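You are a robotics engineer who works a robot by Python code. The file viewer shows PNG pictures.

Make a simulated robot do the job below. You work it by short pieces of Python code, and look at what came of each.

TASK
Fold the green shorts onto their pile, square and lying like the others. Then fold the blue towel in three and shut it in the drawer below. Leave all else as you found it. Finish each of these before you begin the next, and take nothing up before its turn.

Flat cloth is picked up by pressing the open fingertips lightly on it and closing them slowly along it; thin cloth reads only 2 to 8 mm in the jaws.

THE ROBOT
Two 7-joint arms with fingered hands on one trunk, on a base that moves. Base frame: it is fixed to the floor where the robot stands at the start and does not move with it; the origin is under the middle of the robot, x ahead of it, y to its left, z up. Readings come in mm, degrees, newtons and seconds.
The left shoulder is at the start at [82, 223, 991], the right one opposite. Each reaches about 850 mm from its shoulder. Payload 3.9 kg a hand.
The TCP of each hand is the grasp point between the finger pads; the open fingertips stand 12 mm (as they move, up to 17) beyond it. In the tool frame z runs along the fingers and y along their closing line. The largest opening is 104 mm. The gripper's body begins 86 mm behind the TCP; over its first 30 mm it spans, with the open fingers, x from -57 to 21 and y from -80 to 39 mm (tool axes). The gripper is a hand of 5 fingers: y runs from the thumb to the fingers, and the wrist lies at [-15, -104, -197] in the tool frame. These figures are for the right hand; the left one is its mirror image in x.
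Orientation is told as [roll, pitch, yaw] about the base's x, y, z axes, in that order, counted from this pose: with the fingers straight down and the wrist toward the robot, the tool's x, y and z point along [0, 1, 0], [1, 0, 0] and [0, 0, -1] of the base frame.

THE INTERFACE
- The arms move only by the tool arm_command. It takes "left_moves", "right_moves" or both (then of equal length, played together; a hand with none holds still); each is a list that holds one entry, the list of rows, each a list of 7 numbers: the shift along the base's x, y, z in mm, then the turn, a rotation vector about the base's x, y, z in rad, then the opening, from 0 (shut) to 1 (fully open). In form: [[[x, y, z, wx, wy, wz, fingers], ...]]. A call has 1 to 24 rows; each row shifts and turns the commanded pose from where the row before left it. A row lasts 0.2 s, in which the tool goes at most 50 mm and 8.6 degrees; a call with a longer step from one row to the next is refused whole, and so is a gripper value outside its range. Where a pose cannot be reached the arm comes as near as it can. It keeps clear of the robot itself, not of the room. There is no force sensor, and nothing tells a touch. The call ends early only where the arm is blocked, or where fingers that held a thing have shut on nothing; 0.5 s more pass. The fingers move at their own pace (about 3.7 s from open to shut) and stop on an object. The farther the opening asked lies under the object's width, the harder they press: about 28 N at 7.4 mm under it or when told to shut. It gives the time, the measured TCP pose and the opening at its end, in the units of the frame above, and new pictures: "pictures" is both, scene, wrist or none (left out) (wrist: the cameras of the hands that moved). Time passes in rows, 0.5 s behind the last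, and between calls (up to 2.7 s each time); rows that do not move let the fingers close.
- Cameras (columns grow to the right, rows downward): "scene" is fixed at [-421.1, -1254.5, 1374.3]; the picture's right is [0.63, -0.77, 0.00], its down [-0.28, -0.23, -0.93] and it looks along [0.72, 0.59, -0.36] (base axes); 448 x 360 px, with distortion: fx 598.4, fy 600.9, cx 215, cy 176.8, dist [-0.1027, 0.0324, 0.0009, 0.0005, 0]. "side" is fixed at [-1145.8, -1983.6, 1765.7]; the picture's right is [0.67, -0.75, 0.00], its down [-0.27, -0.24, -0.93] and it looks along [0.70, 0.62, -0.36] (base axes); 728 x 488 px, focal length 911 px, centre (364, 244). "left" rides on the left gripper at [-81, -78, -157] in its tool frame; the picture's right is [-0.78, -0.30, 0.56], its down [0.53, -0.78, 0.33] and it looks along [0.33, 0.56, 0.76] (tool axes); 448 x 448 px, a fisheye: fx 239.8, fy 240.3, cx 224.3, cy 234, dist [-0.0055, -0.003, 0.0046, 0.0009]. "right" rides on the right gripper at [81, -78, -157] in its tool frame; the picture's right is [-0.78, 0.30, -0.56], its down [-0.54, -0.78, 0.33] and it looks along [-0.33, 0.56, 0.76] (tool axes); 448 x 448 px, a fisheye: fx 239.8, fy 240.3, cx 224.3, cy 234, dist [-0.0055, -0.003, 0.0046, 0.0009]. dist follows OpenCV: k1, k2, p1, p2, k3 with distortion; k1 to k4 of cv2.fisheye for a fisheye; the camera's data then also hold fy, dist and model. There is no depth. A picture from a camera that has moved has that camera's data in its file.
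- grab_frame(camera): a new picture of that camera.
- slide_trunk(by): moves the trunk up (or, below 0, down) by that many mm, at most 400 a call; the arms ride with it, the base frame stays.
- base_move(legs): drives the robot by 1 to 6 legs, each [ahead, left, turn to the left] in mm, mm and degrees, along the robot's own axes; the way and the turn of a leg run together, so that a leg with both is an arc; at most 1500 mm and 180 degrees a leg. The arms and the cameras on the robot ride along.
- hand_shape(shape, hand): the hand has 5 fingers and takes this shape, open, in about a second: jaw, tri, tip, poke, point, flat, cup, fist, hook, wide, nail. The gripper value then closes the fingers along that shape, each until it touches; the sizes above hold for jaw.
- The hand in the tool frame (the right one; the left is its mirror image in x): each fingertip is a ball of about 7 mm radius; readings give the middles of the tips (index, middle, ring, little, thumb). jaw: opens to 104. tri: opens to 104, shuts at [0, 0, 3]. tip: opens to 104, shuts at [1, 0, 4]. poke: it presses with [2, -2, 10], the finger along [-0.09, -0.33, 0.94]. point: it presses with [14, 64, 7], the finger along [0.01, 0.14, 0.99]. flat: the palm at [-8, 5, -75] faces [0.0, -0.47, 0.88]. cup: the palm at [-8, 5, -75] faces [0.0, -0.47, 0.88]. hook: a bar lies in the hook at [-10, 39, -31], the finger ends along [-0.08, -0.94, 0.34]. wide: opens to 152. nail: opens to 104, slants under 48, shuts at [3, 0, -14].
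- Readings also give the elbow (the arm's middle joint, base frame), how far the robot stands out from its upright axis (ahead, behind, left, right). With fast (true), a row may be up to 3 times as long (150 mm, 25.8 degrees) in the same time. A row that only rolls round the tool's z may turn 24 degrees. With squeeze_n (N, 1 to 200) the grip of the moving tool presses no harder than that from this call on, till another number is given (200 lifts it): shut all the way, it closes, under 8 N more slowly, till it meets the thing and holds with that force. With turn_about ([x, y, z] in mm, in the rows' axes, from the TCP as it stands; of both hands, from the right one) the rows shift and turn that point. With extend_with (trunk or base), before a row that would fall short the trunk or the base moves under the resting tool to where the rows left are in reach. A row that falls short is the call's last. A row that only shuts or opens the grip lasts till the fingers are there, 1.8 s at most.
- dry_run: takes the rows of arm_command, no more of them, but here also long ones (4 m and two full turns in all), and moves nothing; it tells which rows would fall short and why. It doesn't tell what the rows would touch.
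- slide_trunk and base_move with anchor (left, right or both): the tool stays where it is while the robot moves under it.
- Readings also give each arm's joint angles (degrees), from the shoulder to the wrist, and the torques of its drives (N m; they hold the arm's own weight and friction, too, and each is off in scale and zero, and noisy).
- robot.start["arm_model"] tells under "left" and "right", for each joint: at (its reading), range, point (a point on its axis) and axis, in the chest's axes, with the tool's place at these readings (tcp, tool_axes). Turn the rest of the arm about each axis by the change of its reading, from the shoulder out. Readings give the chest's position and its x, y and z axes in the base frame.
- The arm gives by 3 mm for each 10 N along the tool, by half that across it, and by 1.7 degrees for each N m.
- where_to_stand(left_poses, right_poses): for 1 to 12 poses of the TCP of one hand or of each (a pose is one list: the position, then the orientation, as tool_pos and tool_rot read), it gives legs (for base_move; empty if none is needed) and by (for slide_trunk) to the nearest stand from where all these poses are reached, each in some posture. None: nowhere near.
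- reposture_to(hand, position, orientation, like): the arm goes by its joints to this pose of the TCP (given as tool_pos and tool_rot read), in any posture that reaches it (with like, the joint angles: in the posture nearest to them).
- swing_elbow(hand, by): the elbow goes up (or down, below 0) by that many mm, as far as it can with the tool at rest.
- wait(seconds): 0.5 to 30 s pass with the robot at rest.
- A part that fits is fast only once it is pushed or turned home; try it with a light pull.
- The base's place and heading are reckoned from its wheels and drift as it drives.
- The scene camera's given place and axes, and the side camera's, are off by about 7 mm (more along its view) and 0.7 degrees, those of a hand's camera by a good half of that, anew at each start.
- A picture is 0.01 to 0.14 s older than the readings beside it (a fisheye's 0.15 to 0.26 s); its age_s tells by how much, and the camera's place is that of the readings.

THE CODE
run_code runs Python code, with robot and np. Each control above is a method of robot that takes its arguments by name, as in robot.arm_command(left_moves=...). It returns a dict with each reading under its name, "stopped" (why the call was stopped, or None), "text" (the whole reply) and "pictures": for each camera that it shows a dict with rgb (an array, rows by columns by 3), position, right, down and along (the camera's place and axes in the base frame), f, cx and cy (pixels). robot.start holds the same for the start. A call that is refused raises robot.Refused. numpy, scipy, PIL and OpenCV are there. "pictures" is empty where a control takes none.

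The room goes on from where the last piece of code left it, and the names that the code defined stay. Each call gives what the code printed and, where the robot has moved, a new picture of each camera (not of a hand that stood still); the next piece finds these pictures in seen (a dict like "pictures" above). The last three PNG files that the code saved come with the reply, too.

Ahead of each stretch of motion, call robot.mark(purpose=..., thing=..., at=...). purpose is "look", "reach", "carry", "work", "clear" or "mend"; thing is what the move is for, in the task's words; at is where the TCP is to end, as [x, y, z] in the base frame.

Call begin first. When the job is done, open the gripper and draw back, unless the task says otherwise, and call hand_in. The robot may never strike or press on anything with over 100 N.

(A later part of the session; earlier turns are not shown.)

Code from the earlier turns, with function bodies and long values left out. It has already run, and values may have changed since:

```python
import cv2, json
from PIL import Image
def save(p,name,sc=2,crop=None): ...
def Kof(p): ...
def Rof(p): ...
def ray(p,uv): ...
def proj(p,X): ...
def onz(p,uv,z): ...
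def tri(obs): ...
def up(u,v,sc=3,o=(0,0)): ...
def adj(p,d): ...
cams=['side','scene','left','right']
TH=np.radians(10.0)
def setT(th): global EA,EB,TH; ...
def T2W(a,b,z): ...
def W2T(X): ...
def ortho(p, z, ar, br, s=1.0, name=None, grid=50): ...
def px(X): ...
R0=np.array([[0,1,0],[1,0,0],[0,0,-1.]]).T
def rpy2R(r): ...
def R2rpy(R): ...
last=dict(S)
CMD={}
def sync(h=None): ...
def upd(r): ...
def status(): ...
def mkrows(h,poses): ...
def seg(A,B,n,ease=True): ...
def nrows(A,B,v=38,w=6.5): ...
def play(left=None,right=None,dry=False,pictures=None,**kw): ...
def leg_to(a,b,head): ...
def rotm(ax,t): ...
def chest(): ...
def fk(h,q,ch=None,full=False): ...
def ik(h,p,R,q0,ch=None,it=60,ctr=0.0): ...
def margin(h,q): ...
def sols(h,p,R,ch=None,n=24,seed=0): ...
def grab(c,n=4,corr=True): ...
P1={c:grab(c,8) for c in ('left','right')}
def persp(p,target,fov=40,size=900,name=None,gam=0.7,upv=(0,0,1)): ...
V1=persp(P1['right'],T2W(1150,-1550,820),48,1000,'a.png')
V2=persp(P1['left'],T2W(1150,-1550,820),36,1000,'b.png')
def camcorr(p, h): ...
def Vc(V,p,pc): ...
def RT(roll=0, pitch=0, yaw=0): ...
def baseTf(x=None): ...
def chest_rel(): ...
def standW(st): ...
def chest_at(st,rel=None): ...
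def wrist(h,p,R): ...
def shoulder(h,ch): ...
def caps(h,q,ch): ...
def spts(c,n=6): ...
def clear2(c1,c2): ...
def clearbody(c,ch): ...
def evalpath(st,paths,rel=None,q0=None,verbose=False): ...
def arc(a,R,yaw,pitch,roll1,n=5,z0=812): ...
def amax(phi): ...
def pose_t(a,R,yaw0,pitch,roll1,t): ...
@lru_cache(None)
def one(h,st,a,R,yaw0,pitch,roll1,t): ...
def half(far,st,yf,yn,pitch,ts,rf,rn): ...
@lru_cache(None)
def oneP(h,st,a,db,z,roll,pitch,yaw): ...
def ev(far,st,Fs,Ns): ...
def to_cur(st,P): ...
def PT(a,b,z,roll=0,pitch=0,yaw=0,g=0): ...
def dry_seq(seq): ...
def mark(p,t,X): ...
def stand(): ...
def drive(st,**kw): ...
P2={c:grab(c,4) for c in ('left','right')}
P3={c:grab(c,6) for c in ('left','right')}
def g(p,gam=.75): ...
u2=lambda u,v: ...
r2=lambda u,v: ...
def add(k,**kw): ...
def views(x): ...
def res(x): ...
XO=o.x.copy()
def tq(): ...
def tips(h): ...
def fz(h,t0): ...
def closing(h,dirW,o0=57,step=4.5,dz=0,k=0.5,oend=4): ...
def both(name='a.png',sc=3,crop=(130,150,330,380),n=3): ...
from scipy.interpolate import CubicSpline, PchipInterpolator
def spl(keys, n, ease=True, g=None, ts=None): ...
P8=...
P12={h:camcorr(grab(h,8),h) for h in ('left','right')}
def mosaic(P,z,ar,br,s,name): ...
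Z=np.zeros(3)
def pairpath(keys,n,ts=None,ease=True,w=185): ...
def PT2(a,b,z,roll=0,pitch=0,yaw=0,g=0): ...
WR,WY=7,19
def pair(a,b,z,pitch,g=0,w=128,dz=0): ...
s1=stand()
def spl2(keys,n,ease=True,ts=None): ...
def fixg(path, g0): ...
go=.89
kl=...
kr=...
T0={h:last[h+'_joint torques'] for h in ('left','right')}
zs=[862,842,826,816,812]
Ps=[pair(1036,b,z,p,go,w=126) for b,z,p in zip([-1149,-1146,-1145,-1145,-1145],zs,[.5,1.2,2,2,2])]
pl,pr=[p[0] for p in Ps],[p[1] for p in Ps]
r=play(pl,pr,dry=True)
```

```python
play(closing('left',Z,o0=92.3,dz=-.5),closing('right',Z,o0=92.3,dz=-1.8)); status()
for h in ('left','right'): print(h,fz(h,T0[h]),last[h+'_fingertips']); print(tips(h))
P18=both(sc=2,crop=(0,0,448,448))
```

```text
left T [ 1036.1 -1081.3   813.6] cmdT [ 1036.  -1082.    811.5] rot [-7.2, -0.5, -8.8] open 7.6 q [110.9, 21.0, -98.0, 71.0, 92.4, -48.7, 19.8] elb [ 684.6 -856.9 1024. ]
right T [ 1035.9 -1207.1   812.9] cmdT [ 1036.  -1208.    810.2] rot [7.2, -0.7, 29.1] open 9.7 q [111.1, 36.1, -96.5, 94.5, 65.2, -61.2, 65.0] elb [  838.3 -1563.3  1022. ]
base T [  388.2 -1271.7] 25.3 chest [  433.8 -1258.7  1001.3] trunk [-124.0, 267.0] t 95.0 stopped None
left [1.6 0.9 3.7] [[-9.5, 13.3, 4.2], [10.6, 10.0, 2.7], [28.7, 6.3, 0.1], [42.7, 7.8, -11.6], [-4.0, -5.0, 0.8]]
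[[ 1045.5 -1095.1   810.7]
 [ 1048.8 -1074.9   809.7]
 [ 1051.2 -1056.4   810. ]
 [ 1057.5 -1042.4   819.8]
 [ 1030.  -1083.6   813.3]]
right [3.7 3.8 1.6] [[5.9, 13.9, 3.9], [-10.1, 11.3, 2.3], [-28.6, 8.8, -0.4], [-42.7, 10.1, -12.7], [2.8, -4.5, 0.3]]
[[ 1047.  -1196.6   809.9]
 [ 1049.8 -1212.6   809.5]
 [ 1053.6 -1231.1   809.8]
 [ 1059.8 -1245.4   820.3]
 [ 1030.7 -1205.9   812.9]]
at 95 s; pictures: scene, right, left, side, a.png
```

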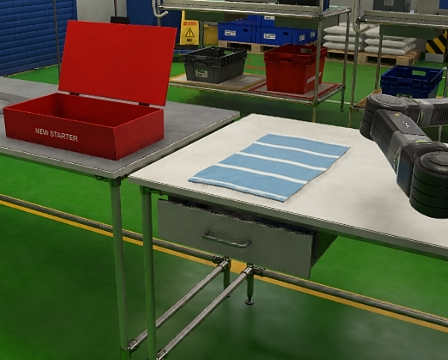

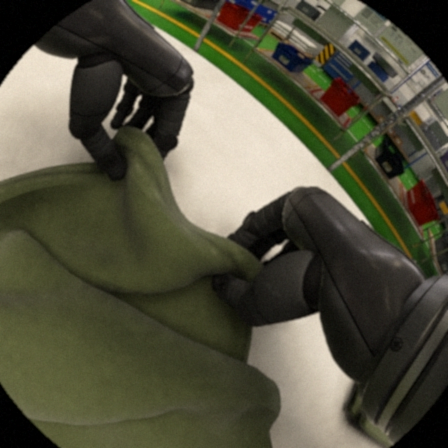

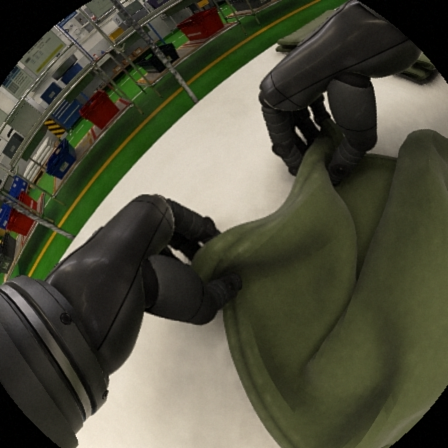

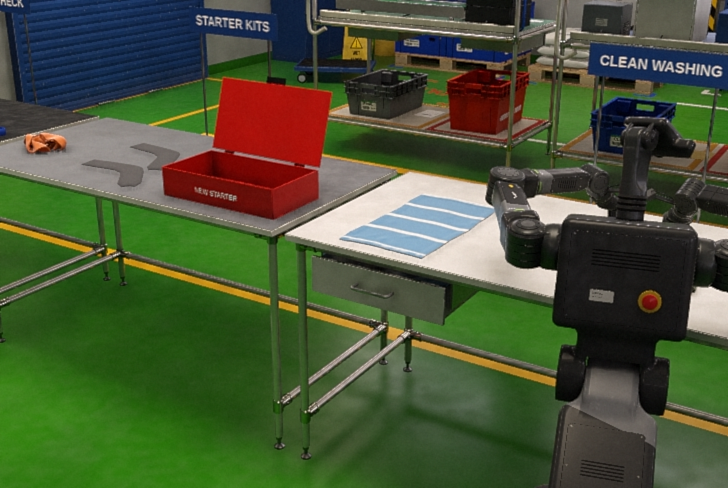

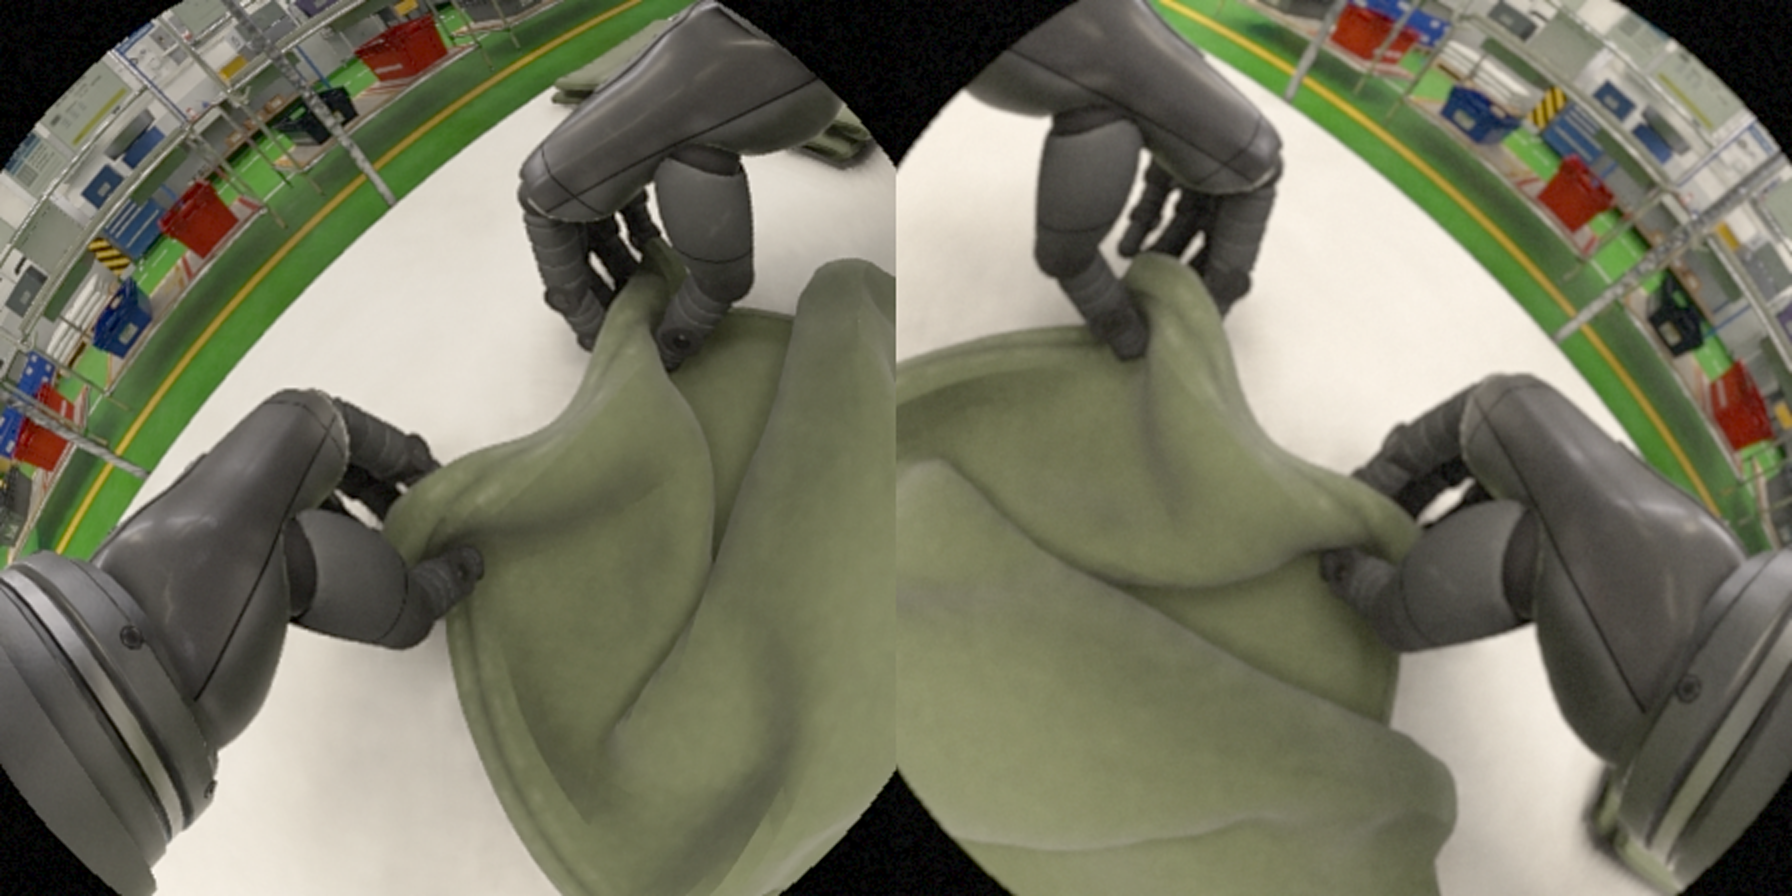

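```python
def pairpath(keys,n,ts=None,ease=True):
    K=np.array(keys,float); t=np.linspace(0,1,len(K)) if ts is None else np.array(ts,float); f=PchipInterpolator(t,K); u=np.arange(1,n+1)/n
    if ease: u=0.45*u+0.55*(3*u*u-2*u**3)
    Ps=[pair(*f(x)) for x in u]; return [p[0] for p in Ps],[p[1] for p in Ps]
pl,pr=pairpath([(1036,-1145,811,2,0,126,0),(1030,-1145,870,-5,0,132,0),(1005,-1145,945,-16,0,140,0)],8)
r=play(pl,pr,dry=True)
if 'every row is in reach' in r['text']:
    mark('carry','green shorts',pr[-1][0]); play(pl,pr); status(); P19=both(sc=2,crop=(0,0,448,448))
    for h in ('left','right'): print(h,last[h+'_fingertips'])
```

```text
every row is in reach
left fingertips at the last pose, as now bent (base frame): [[1188.0, -897.0, 946.0], [1188.0, -876.0, 945.0], [1186.0, -857.0, 946.0], [1187.0, -842.0, 958.0], [1171.0, -889.0, 944.0]]
right fingertips at the last pose, as now bent (base frame): [[1211.0, -1009.0, 946.0], [1216.0, -1025.0, 946.0], [1221.0, -1042.0, 948.0], [1226.0, -1057.0, 959.0], [1195.0, -1021.0, 945.0]]
left T [ 1004.1 -1076.5   946.4] cmdT [ 1005. -1075.   945.] rot [-1.2, -17.5, -10.1] open 0.9 q [122.5, 33.1, -94.9, 93.1, 78.0, -45.3, 35.5] elb [ 630.5 -806.7 1078. ]
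right T [ 1004.2 -1213.2   946.8] cmdT [ 1005. -1215.   945.] rot [1.3, -17.4, 30.0] open 3.9 q [123.6, 39.6, -92.3, 110.4, 56.4, -72.5, 72.9] elb [  819.2 -1585.3  1078. ]
base T [  388.1 -1271.7] 25.2 chest [  434.6 -1258.5  1000.6] trunk [-124.0, 267.0] t 97.6 stopped None
left [[-7.5, 13.5, 6.6], [13.1, 9.5, 4.2], [28.7, 1.5, 0.5], [43.0, 4.5, -11.2], [-1.9, -1.8, 0.0]]
right [[12.0, 14.5, 4.9], [-11.4, 9.1, 3.0], [-27.9, 5.4, -0.5], [-43.4, 7.6, -12.1], [2.0, -0.1, 0.3]]
at 98 s; pictures: scene, right, left, side, a.png
```

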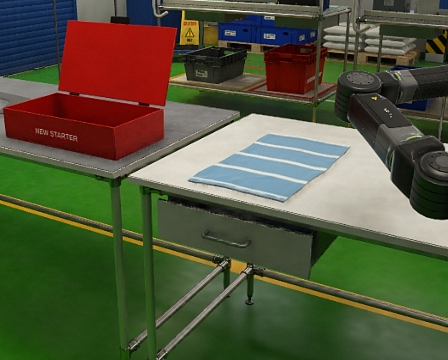

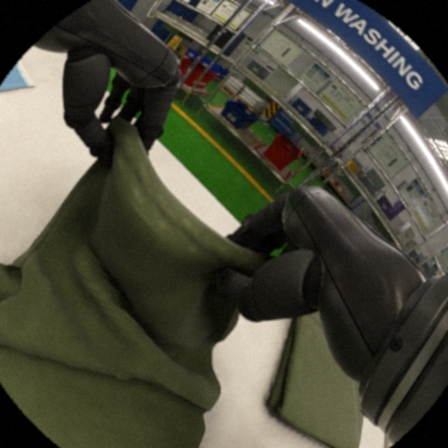

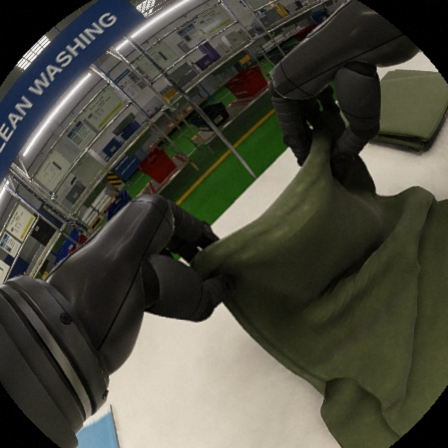

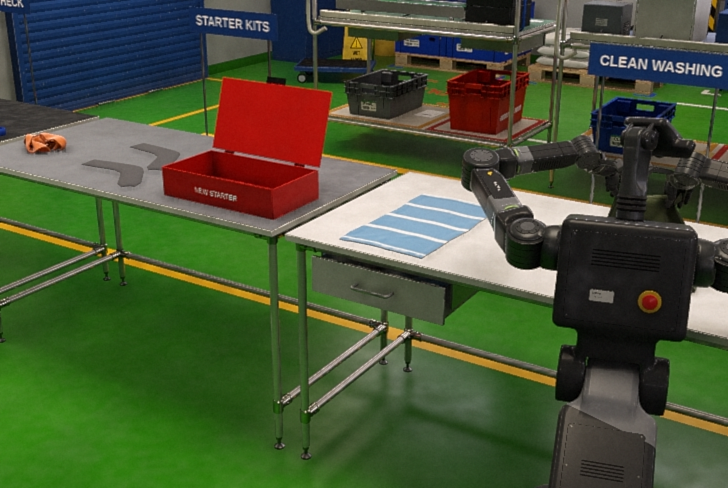

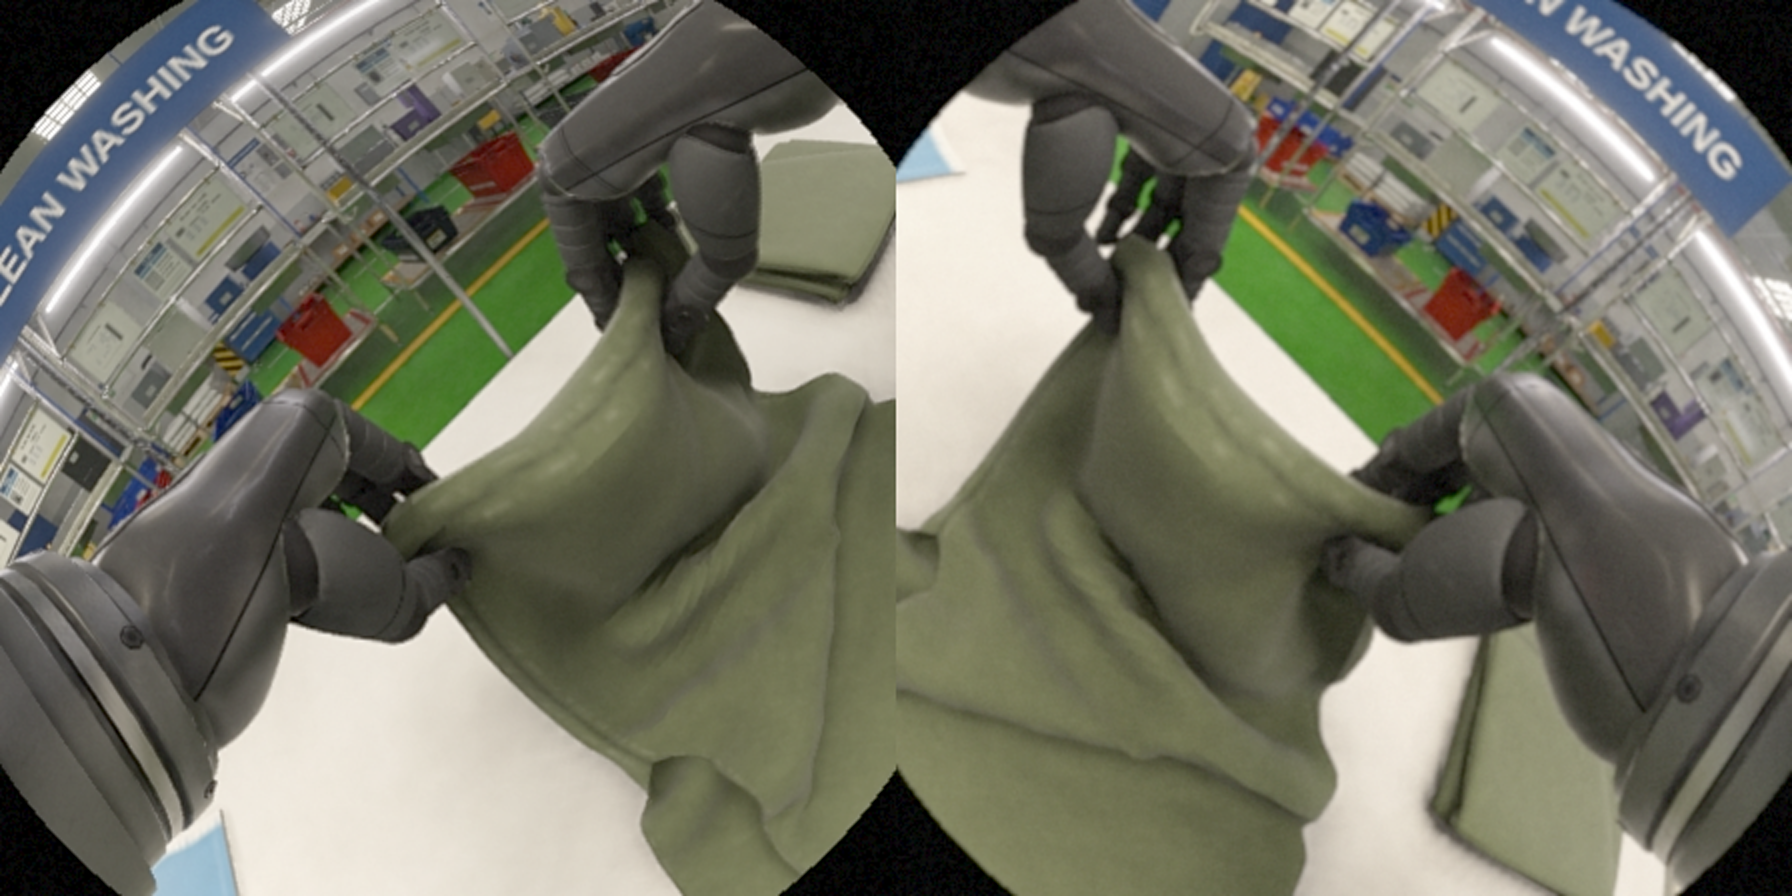

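```python
pl,pr=pairpath([(1005,-1145,945,-16,0,140,0),(985,-1147,1050,-28,0,135,0),(960,-1150,1160,-41,0,134,2),(950,-1152,1270,-52,0,134,5)],14)
r=play(pl,pr,dry=True)
if 'every row is in reach' in r['text']:
    mark('carry','green shorts',pr[-1][0]); play(pl,pr); status(); P20=both(sc=2,crop=(0,0,448,448))
    for h in ('left','right'): print(h,last[h+'_fingertips'])
    save(grab('side',3),'b.png',5,(520,60,728,320))
```

```text
every row is in reach
left fingertips at the last pose, as now bent (base frame): [[1136.0, -913.0, 1274.0], [1134.0, -893.0, 1275.0], [1128.0, -876.0, 1275.0], [1122.0, -862.0, 1286.0], [1123.0, -904.0, 1266.0]]
right fingertips at the last pose, as now bent (base frame): [[1156.0, -1021.0, 1281.0], [1157.0, -1042.0, 1279.0], [1161.0, -1058.0, 1282.0], [1160.0, -1074.0, 1293.0], [1144.0, -1031.0, 1272.0]]
left T [  949.6 -1084.4  1268.3] cmdT [  950.  -1085.   1267.5] rot [16.9, -50.0, -20.5] open 0.7 q [143.8, 35.9, -82.1, 93.5, 69.6, -45.0, 38.4] elb [ 569.3 -808.1 1169. ]
right T [  949.3 -1218.1  1273.7] cmdT [  950.  -1219.   1272.5] rot [-17.0, -50.3, 40.6] open 1.8 q [150.9, 33.1, -82.2, 102.6, 52.9, -80.4, 58.7] elb [  756.8 -1570.3  1200. ]
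base T [  388.1 -1271.7] 25.2 chest [  433.3 -1258.5  1001.1] trunk [-124.0, 267.0] t 102.2 stopped None
left [[-7.2, 14.4, 6.1], [13.1, 9.5, 4.2], [28.7, 1.5, 0.5], [43.0, 4.5, -11.2], [-0.9, -1.7, -0.7]]
right [[6.0, 15.2, 6.4], [-11.2, 5.3, 2.9], [-27.9, 3.4, -0.1], [-43.0, 5.2, -11.9], [3.8, -0.3, 0.1]]
at 107 s; pictures: scene, right, left, side, a.png, b.png
```

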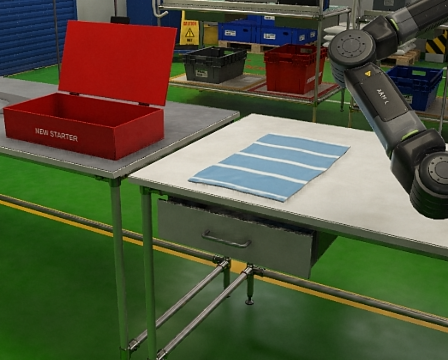

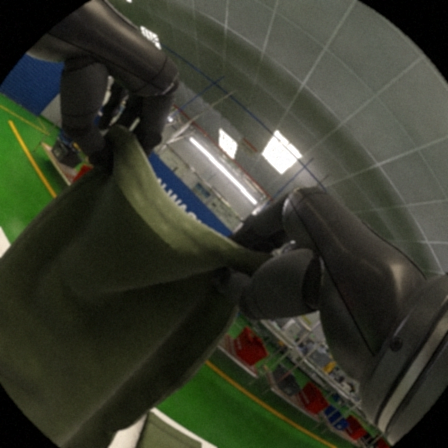

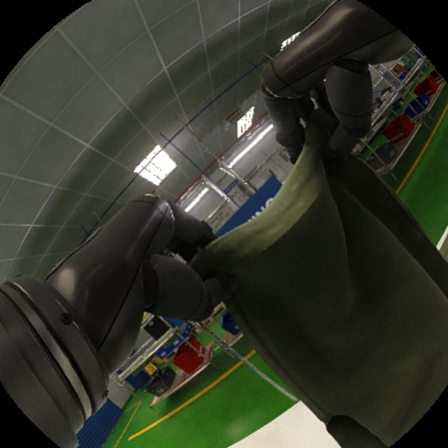

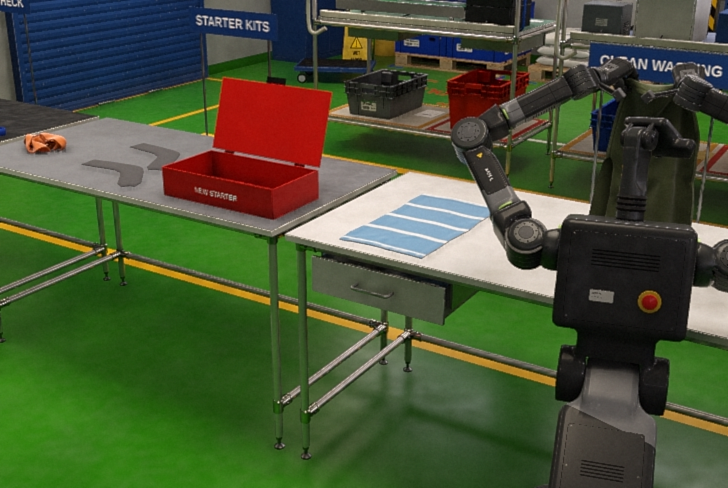

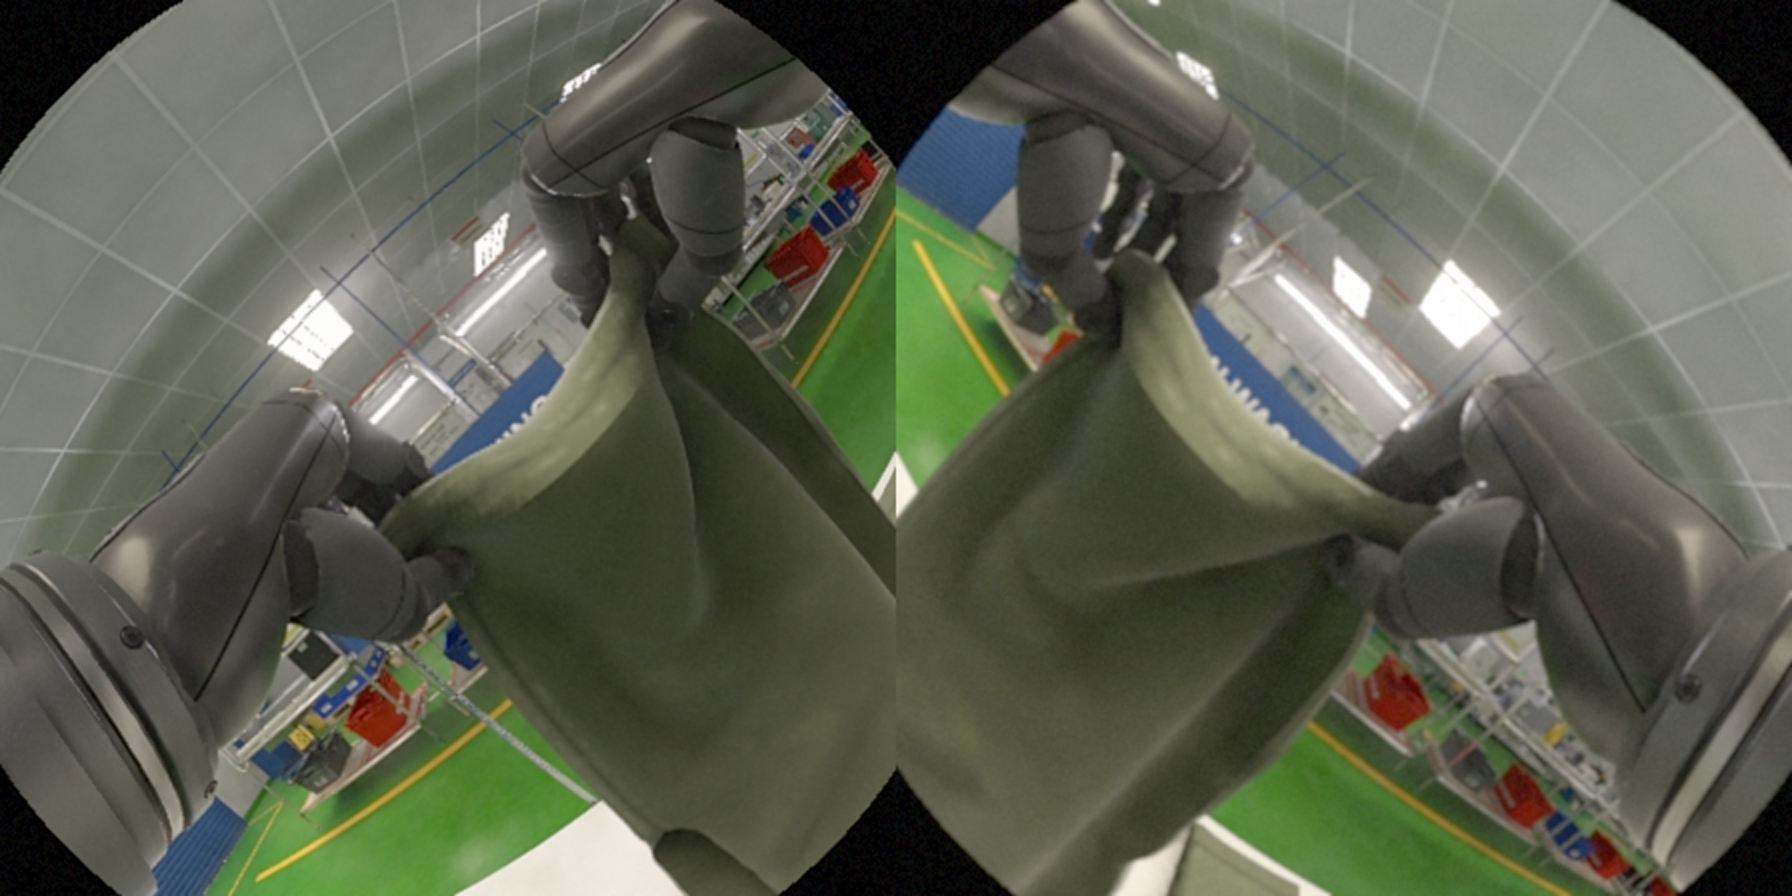

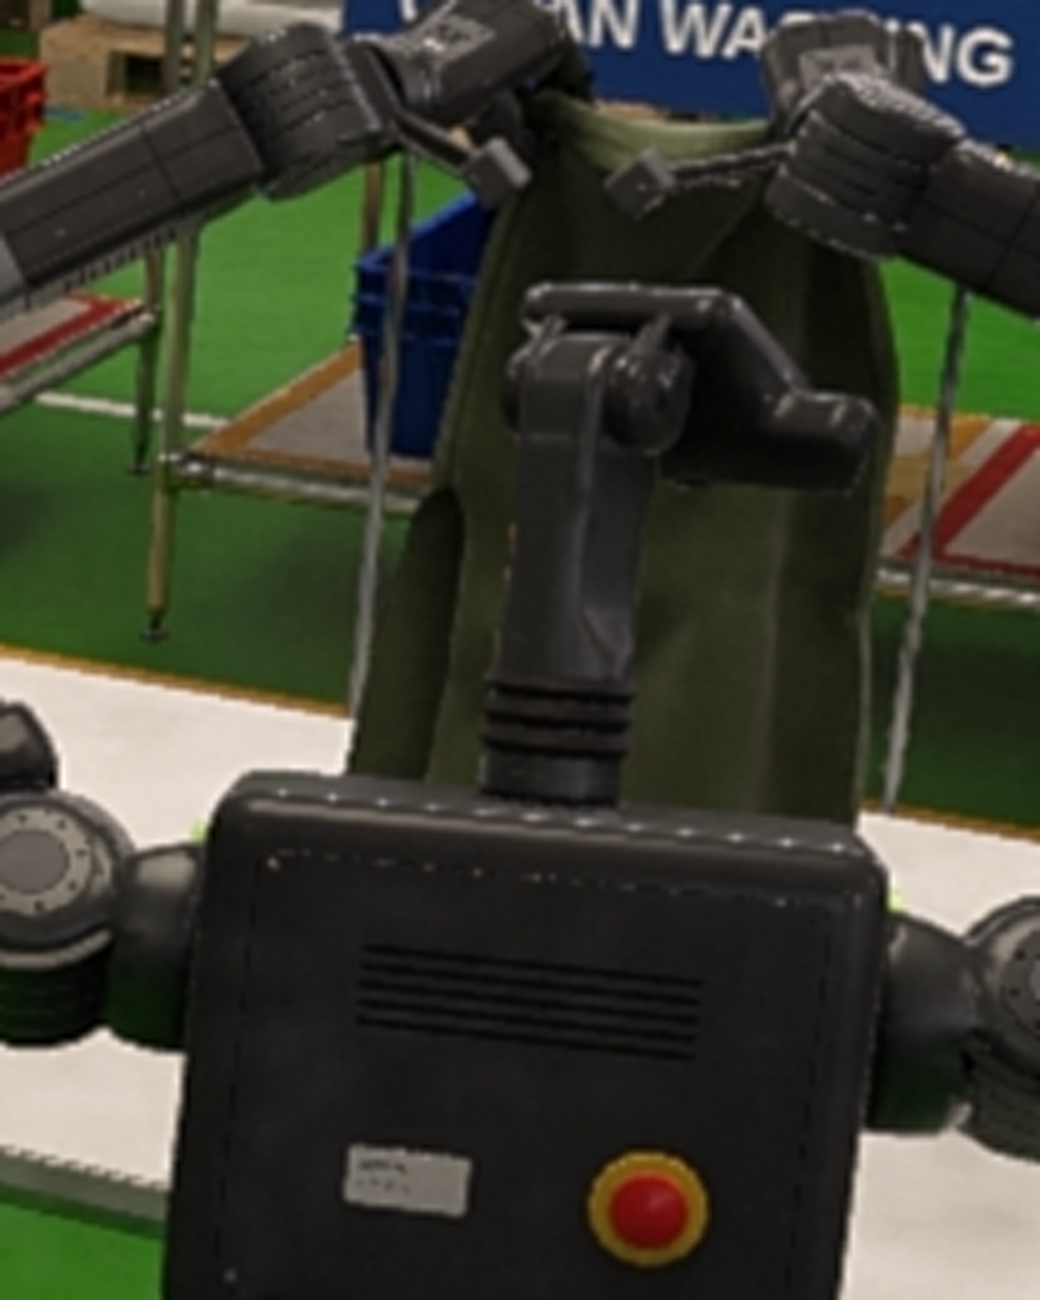

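```python
def fixedcam(c,n=4):
    p=grab(c,n); i=cams.index(c); q=adj(p,XO[6*i:6*i+6]); o=XO[24:27]; M=rotm([0,0,1],o[2]); c0=T2W(400,-1050,0)
    q['position']=c0+M@(q['position']-c0)+[o[0],o[1],0]; q['right'],q['down'],q['along']=Rof(q)@M.T; return q
def vortho(p,a,zr,br,s=1.5,gam=.55):
    Zs=np.arange(zr[1],zr[0],-1/s); B=np.arange(br[1],br[0],-1/s); BB,ZZ=np.meshgrid(B,Zs)
    X=a*EA+BB[...,None]*EB+ZZ[...,None]*np.array([0,0,1.])
    uv=proj(p,X.reshape(-1,3)).reshape(len(Zs),len(B),2).astype(np.float32)
    im=cv2.remap(g(p,gam),uv[...,0],uv[...,1],cv2.INTER_CUBIC); ov=im.copy()
    for z in range(int(np.ceil(zr[0]/50)*50),zr[1],50): y=int((zr[1]-z)*s); cv2.line(ov,(0,y),(im.shape[1],y),(255,0,255),1)
    for b in range(int(np.ceil(br[0]/50)*50),br[1],50): x=int((br[1]-b)*s); cv2.line(ov,(x,0),(x,im.shape[0]),(255,0,255),1)
    im=cv2.addWeighted(im,.8,ov,.2,0)
    for z in range(int(np.ceil(zr[0]/50)*50),zr[1],50): cv2.putText(im,str(z),(2,int((zr[1]-z)*s)-2),0,.4,(255,0,0),1)
    for b in range(int(np.ceil(br[0]/50)*50),br[1],50): cv2.putText(im,str(b),(int((br[1]-b)*s)-18,12),0,.36,(255,0,0),1)
    return im
SD=fixedcam('side',8); P20={h:camcorr(grab(h,8),h) for h in ('left','right')}
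Image.fromarray(np.concatenate([vortho(p,960,(800,1350),(-1380,-950),1.4) for p in (SD,P20['left'],P20['right'])],1)).save('a.png')
X,e=tri([(SD,up(445,490,5,(520,60))),(P20['left'],u2(680,828))]); print('crotch',W2T(X),e)
print(W2T(P20['left']['position']),W2T(P20['right']['position']))
```

```text
crotch [  940.5 -1057.4  1076.2] [array([1.5, 0.1]), array([-2.4,  2.8])]
[  757.2 -1116.8  1291. ] [  764.3 -1187.1  1291.9]
at 107 s; pictures: a.png
```

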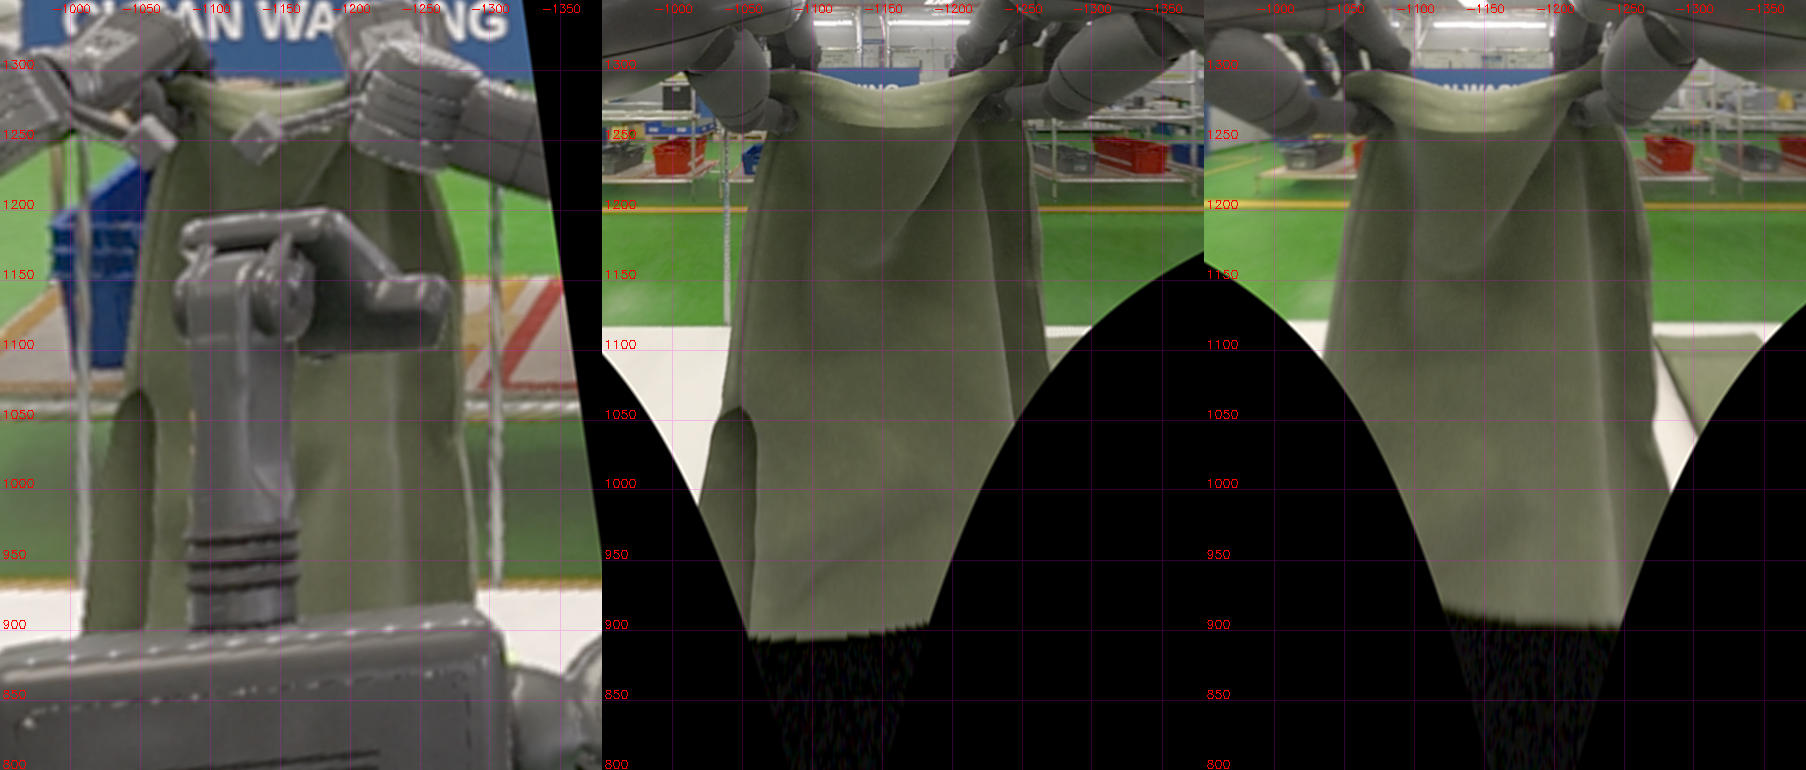

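```python
c3l=camcorr(P3['left'],'left'); c2r=camcorr(P2['right'],'right')
print('near right corner',W2T(onz(c3l,[up(537,120)],801)),'far right',W2T(onz(c2r,[r2(1583,772)],801)), W2T(onz(P12['left'],[u2(577,177)],801)))
c1r,c1l=camcorr(P1['right'],'right'),camcorr(P1['left'],'left')
v1,v2=Vc(V1,P1['right'],c1r),Vc(V2,P1['left'],c1l)
v8=persp(P8['left'],T2W(1100,-1550,815),32,900); v12=persp(P12['right'],T2W(1130,-1430,815),70,1000,upv=EA); v3=persp(c3l,T2W(1050,-1530,815),22,900)
for n,ob in [('waist R',[(v1,(435,319)),(v2,(347,353)),(c2r,r2(1477,706)),(v8,(292,311))]),('near R top',[(v1,(953,522)),(v8,(747,389)),(v3,(669,362))]),('near R low',[(v1,(928,558)),(v8,(731,424)),(v3,(663,400))]),
  ('NL low',[(v1,(390,876)),(v2,(492,895)),(v12,(429,802))]),('NL top',[(v1,(440,862)),(v2,(555,857)),(v12,(486,842))]),('band L',[(v1,(148,494)),(v2,(55,562)),(v12,(470,298))]),('waist L',[(v1,(112,452)),(v12,(470,249))]),('hem',[(c2r,r2(1515,780)),(v8,(482,297))])]:
    X,e=tri(ob); print(n,W2T(X),e)
s3=(412,-1495,0)
seq=[(s3,*pair(*k)) for k in [(1120,-1570,1262,-55,0,134,5),(1240,-1572,1240,-58,0,134,5),(1130,-1550,1130,-48,0,134,4),(1000,-1522,1010,-30,0,134,2),(850,-1512,890,-12,0,134,0),(1020,-1512,1020,-20,0,134,0),(1195,-1512,855,-20,0,134,0),(1270,-1512,855,-36,0,134,0)]]
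r=dry_seq(seq)
```

```text
near right corner [[  569.4 -1983.    801. ]] far right [[ 1320.9 -1922.8   801. ]] [[  562.1 -1699.3   801. ]]
waist R [ 1267.  -1590.5   835.4] [array([ 0.5, -0.4]), array([4.2, 4.4]), array([-0.7, -0.9]), array([ 1.1, -4.4])]
near R top [ 1012.  -1689.5   830.5] [array([-2.3, -1.7]), array([-1.4, -0. ]), array([3.9, 0.6])]
near R low [ 1011.7 -1678.7   814. ] [array([-2.7, -0.2]), array([ 1. , -0.9]), array([1.3, 0.6])]
NL low [ 1022.3 -1409.2   812.3] [array([ 0.8, -2.6]), array([4.8, 2.5]), array([-3.9, -3.7])]
NL top [ 1009.9 -1422.4   825.7] [array([ 1.4, -2.6]), array([5.6, 1.9]), array([-5.8, -5.1])]
band L [ 1237.  -1414.3   827. ] [array([-1.8, -0.4]), array([3.9, 6.2]), array([ 1.8, -4.7])]
waist L [ 1277.5 -1413.4   823.7] [array([-0.4,  0.7]), array([ 0.7, -0.4])]
hem [ 1208.9 -1694.3   826.8] [array([0., 0.]), array([-0.1,  0. ])]
every row is in reach
at 107 s; pictures: scene, side
```

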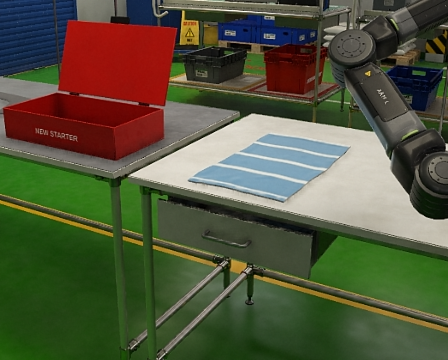

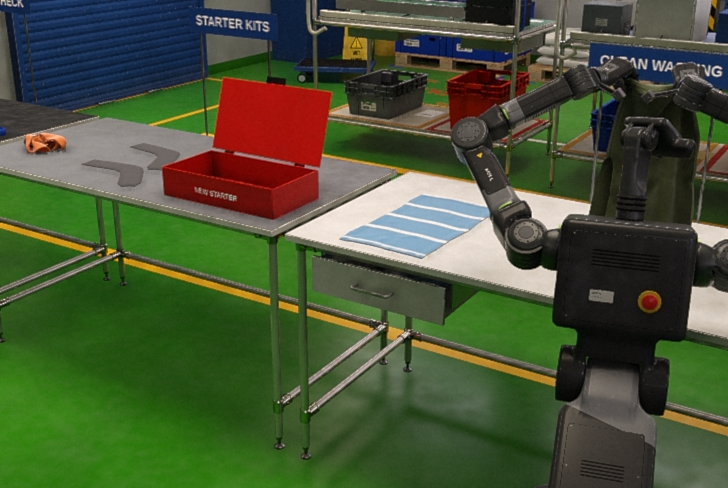

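```python
mark('carry','green shorts',T2W(1238,-1639,1245))
r=drive((412,-1520,0)); status()
Ln,Rn=pair(1238,-1572,1242,-58,0,134,5)
n=nrows(CMD['right'],Rn,v=24,w=3); pl,pr=seg(CMD['left'],Ln,n),seg(CMD['right'],Rn,n)
print(n,[round(np.linalg.norm(a[0]-b[0])) for a,b in zip(pl,pr)])
r=play(pl,pr,dry=True)
if 'every row is in reach' in r['text']:
    play(pl,pr); status(); P21=both(sc=2,crop=(0,0,448,448))
    for h in ('left','right'): print(h,last[h+'_fingertips'])
    Image.fromarray(np.concatenate([vortho(p,1245,(800,1330),(-1800,-1370),1.5) for p in (P21['left'],P21['right'])],1)).save('b.png')
```

```text
left T [ 1001.5 -1489.9  1267.7] cmdT [ 1001.5 -1489.9  1267.7] rot [17.0, -50.2, -36.1] open 0.7 q [143.6, 36.0, -82.1, 93.8, 69.0, -45.0, 38.9] elb [  710.4 -1119.4  1169. ]
right T [  964.6 -1619.8  1273. ] cmdT [  964.6 -1619.8  1273. ] rot [-16.9, -50.3, 24.9] open 1.8 q [150.8, 33.4, -82.1, 102.8, 52.9, -80.4, 58.7] elb [  684.5 -1905.8  1200. ]
base T [  411.  -1522.3] 9.5 chest [  457.3 -1517.9  1001.1] trunk [-125.0, 267.0] t 109.7 stopped None
12 [135, 134, 134, 134, 133, 133, 133, 133, 133, 134, 134, 134]
every row is in reach
left fingertips at the last pose, as now bent (base frame): [[1492.0, -1277.0, 1247.0], [1489.0, -1256.0, 1248.0], [1484.0, -1240.0, 1247.0], [1476.0, -1226.0, 1258.0], [1480.0, -1267.0, 1237.0]]
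right fingertips at the last pose, as now bent (base frame): [[1512.0, -1384.0, 1253.0], [1513.0, -1404.0, 1250.0], [1517.0, -1421.0, 1253.0], [1515.0, -1436.0, 1264.0], [1502.0, -1394.0, 1243.0]]
left T [ 1238.  -1503.8  1239.4] cmdT [ 1238.  -1505.   1239.5] rot [22.3, -55.2, -24.9] open 0.7 q [130.9, 5.9, -87.6, 38.3, 56.5, -26.5, 29.5] elb [  788.1 -1283.4  1139. ]
right T [ 1238.3 -1636.9  1243.7] cmdT [ 1238.  -1639.   1244.5] rot [-21.8, -55.5, 44.2] open 1.6 q [130.0, 17.6, -84.8, 44.3, 67.8, -24.7, 15.2] elb [  777.3 -1822.7  1131. ]
base T [  411.  -1522.4] 9.5 chest [  459.  -1517.6  1001.2] trunk [-125.0, 267.0] t 114.4 stopped None
left [[-7.5, 14.6, 5.7], [13.1, 9.5, 4.2], [28.7, 1.5, 0.5], [43.0, 4.5, -11.2], [-1.2, -2.2, 1.0]]
right [[6.0, 15.2, 6.4], [-11.2, 5.3, 2.9], [-27.9, 3.4, -0.1], [-43.0, 5.2, -11.9], [3.8, -0.3, 0.1]]
at 116 s; pictures: scene, right, left, side, a.png, b.png
```

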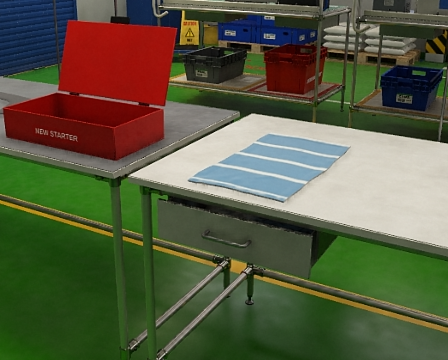

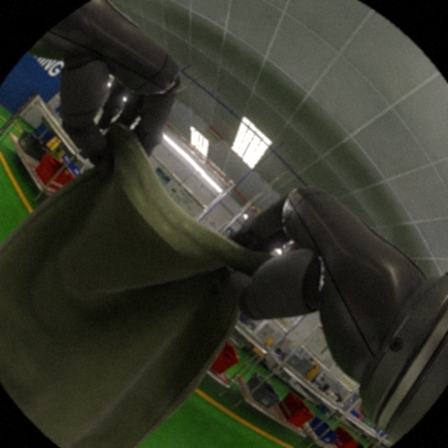

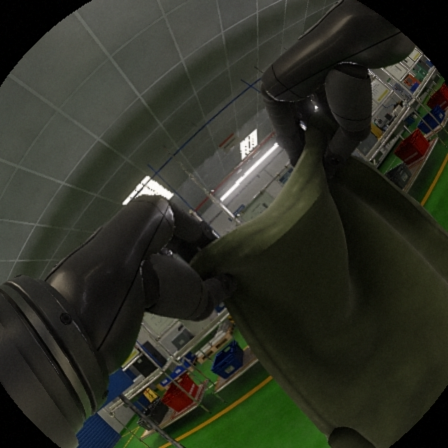

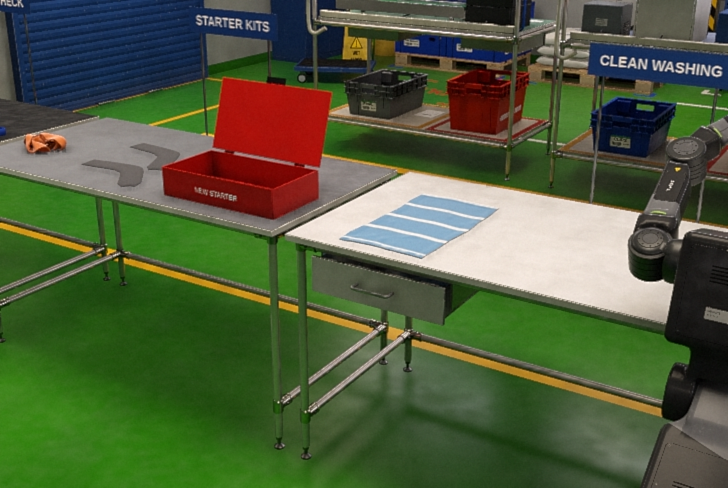

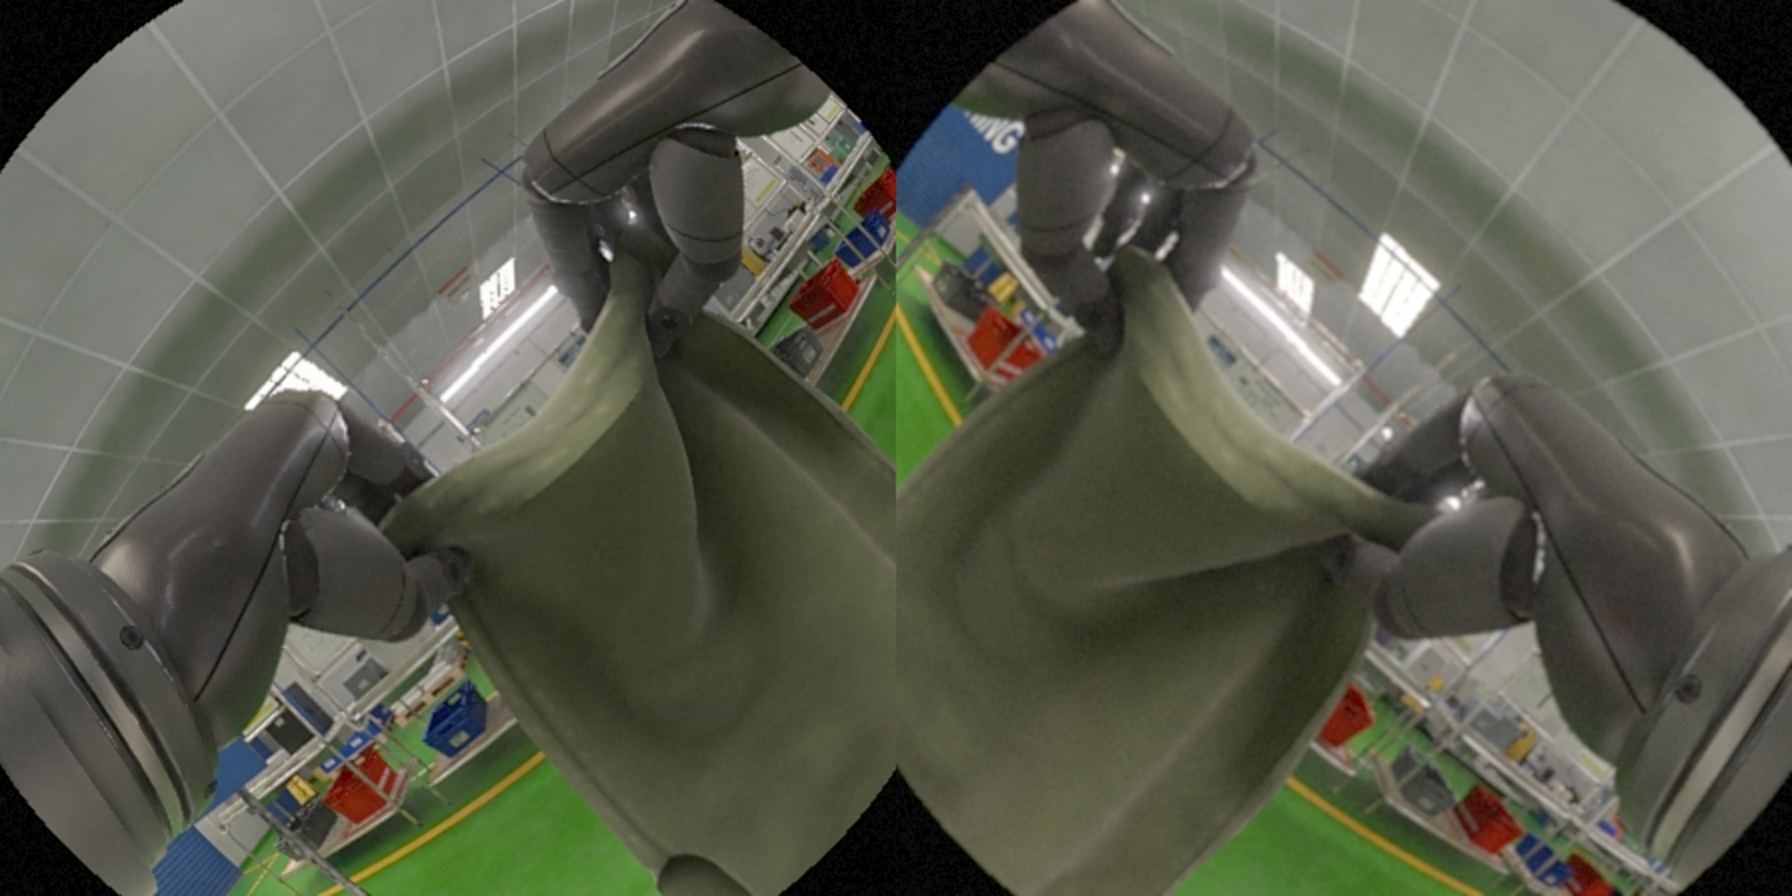

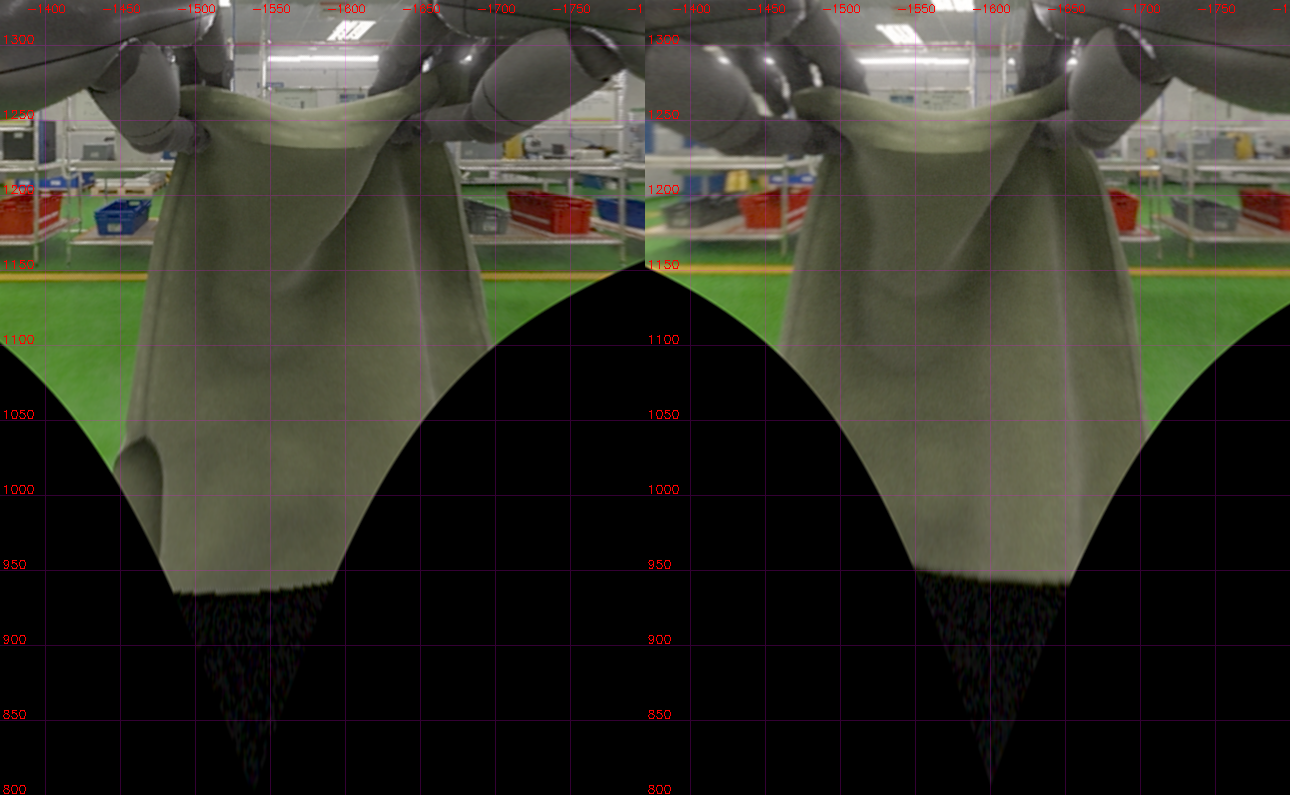

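```python
keys=[(1238,-1572,1242,-58,0,134,5),(1212,-1570,1220,-56,0,134,5),(1165,-1562,1178,-52,0,134,5),(1100,-1548,1115,-45,0,134,4),(1010,-1528,1025,-33,0,134,2),(925,-1515,945,-20,0,134,1),(862,-1512,895,-10,0,134,0)]
K=np.array(keys); d=np.r_[0,np.cumsum(np.linalg.norm(np.diff(K[:,:3],axis=0),axis=1))]
pl,pr=pairpath(keys,24,ts=d/d[-1])
r=play(pl,pr,dry=True)
if 'every row is in reach' in r['text']:
    mark('work','green shorts',pr[-1][0]); play(pl,pr); status(); P22=both(sc=2,crop=(0,0,448,448)); mosaic(P22,836,(850,1400),(-1850,-1300),1.4,'b.png')
```

```text
every row is in reach
left fingertips at the last pose, as now bent (base frame): [[1114.0, -1283.0, 893.0], [1111.0, -1262.0, 892.0], [1106.0, -1246.0, 894.0], [1108.0, -1230.0, 905.0], [1097.0, -1274.0, 894.0]]
right fingertips at the last pose, as now bent (base frame): [[1134.0, -1390.0, 892.0], [1134.0, -1410.0, 892.0], [1139.0, -1426.0, 894.0], [1147.0, -1440.0, 905.0], [1121.0, -1400.0, 895.0]]
left T [  861.5 -1444.4   895.7] cmdT [  862. -1445.   895.] rot [-3.4, -11.6, -9.4] open 0.7 q [123.8, 47.2, -91.7, 138.4, 60.9, -72.8, 80.8] elb [  721.2 -1069.5  1070. ]
right T [  861.9 -1577.3   894.8] cmdT [  862. -1579.   895.] rot [3.3, -11.7, 29.2] open 1.6 q [120.9, 43.1, -89.1, 136.9, 59.8, -75.3, 81.6] elb [  732.2 -1951.8  1064. ]
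base T [  411.  -1522.4] 9.5 chest [  457.2 -1517.   1000.9] trunk [-125.0, 267.0] t 122.0 stopped None
at 123 s; pictures: scene, right, left, side, a.png, b.png
```

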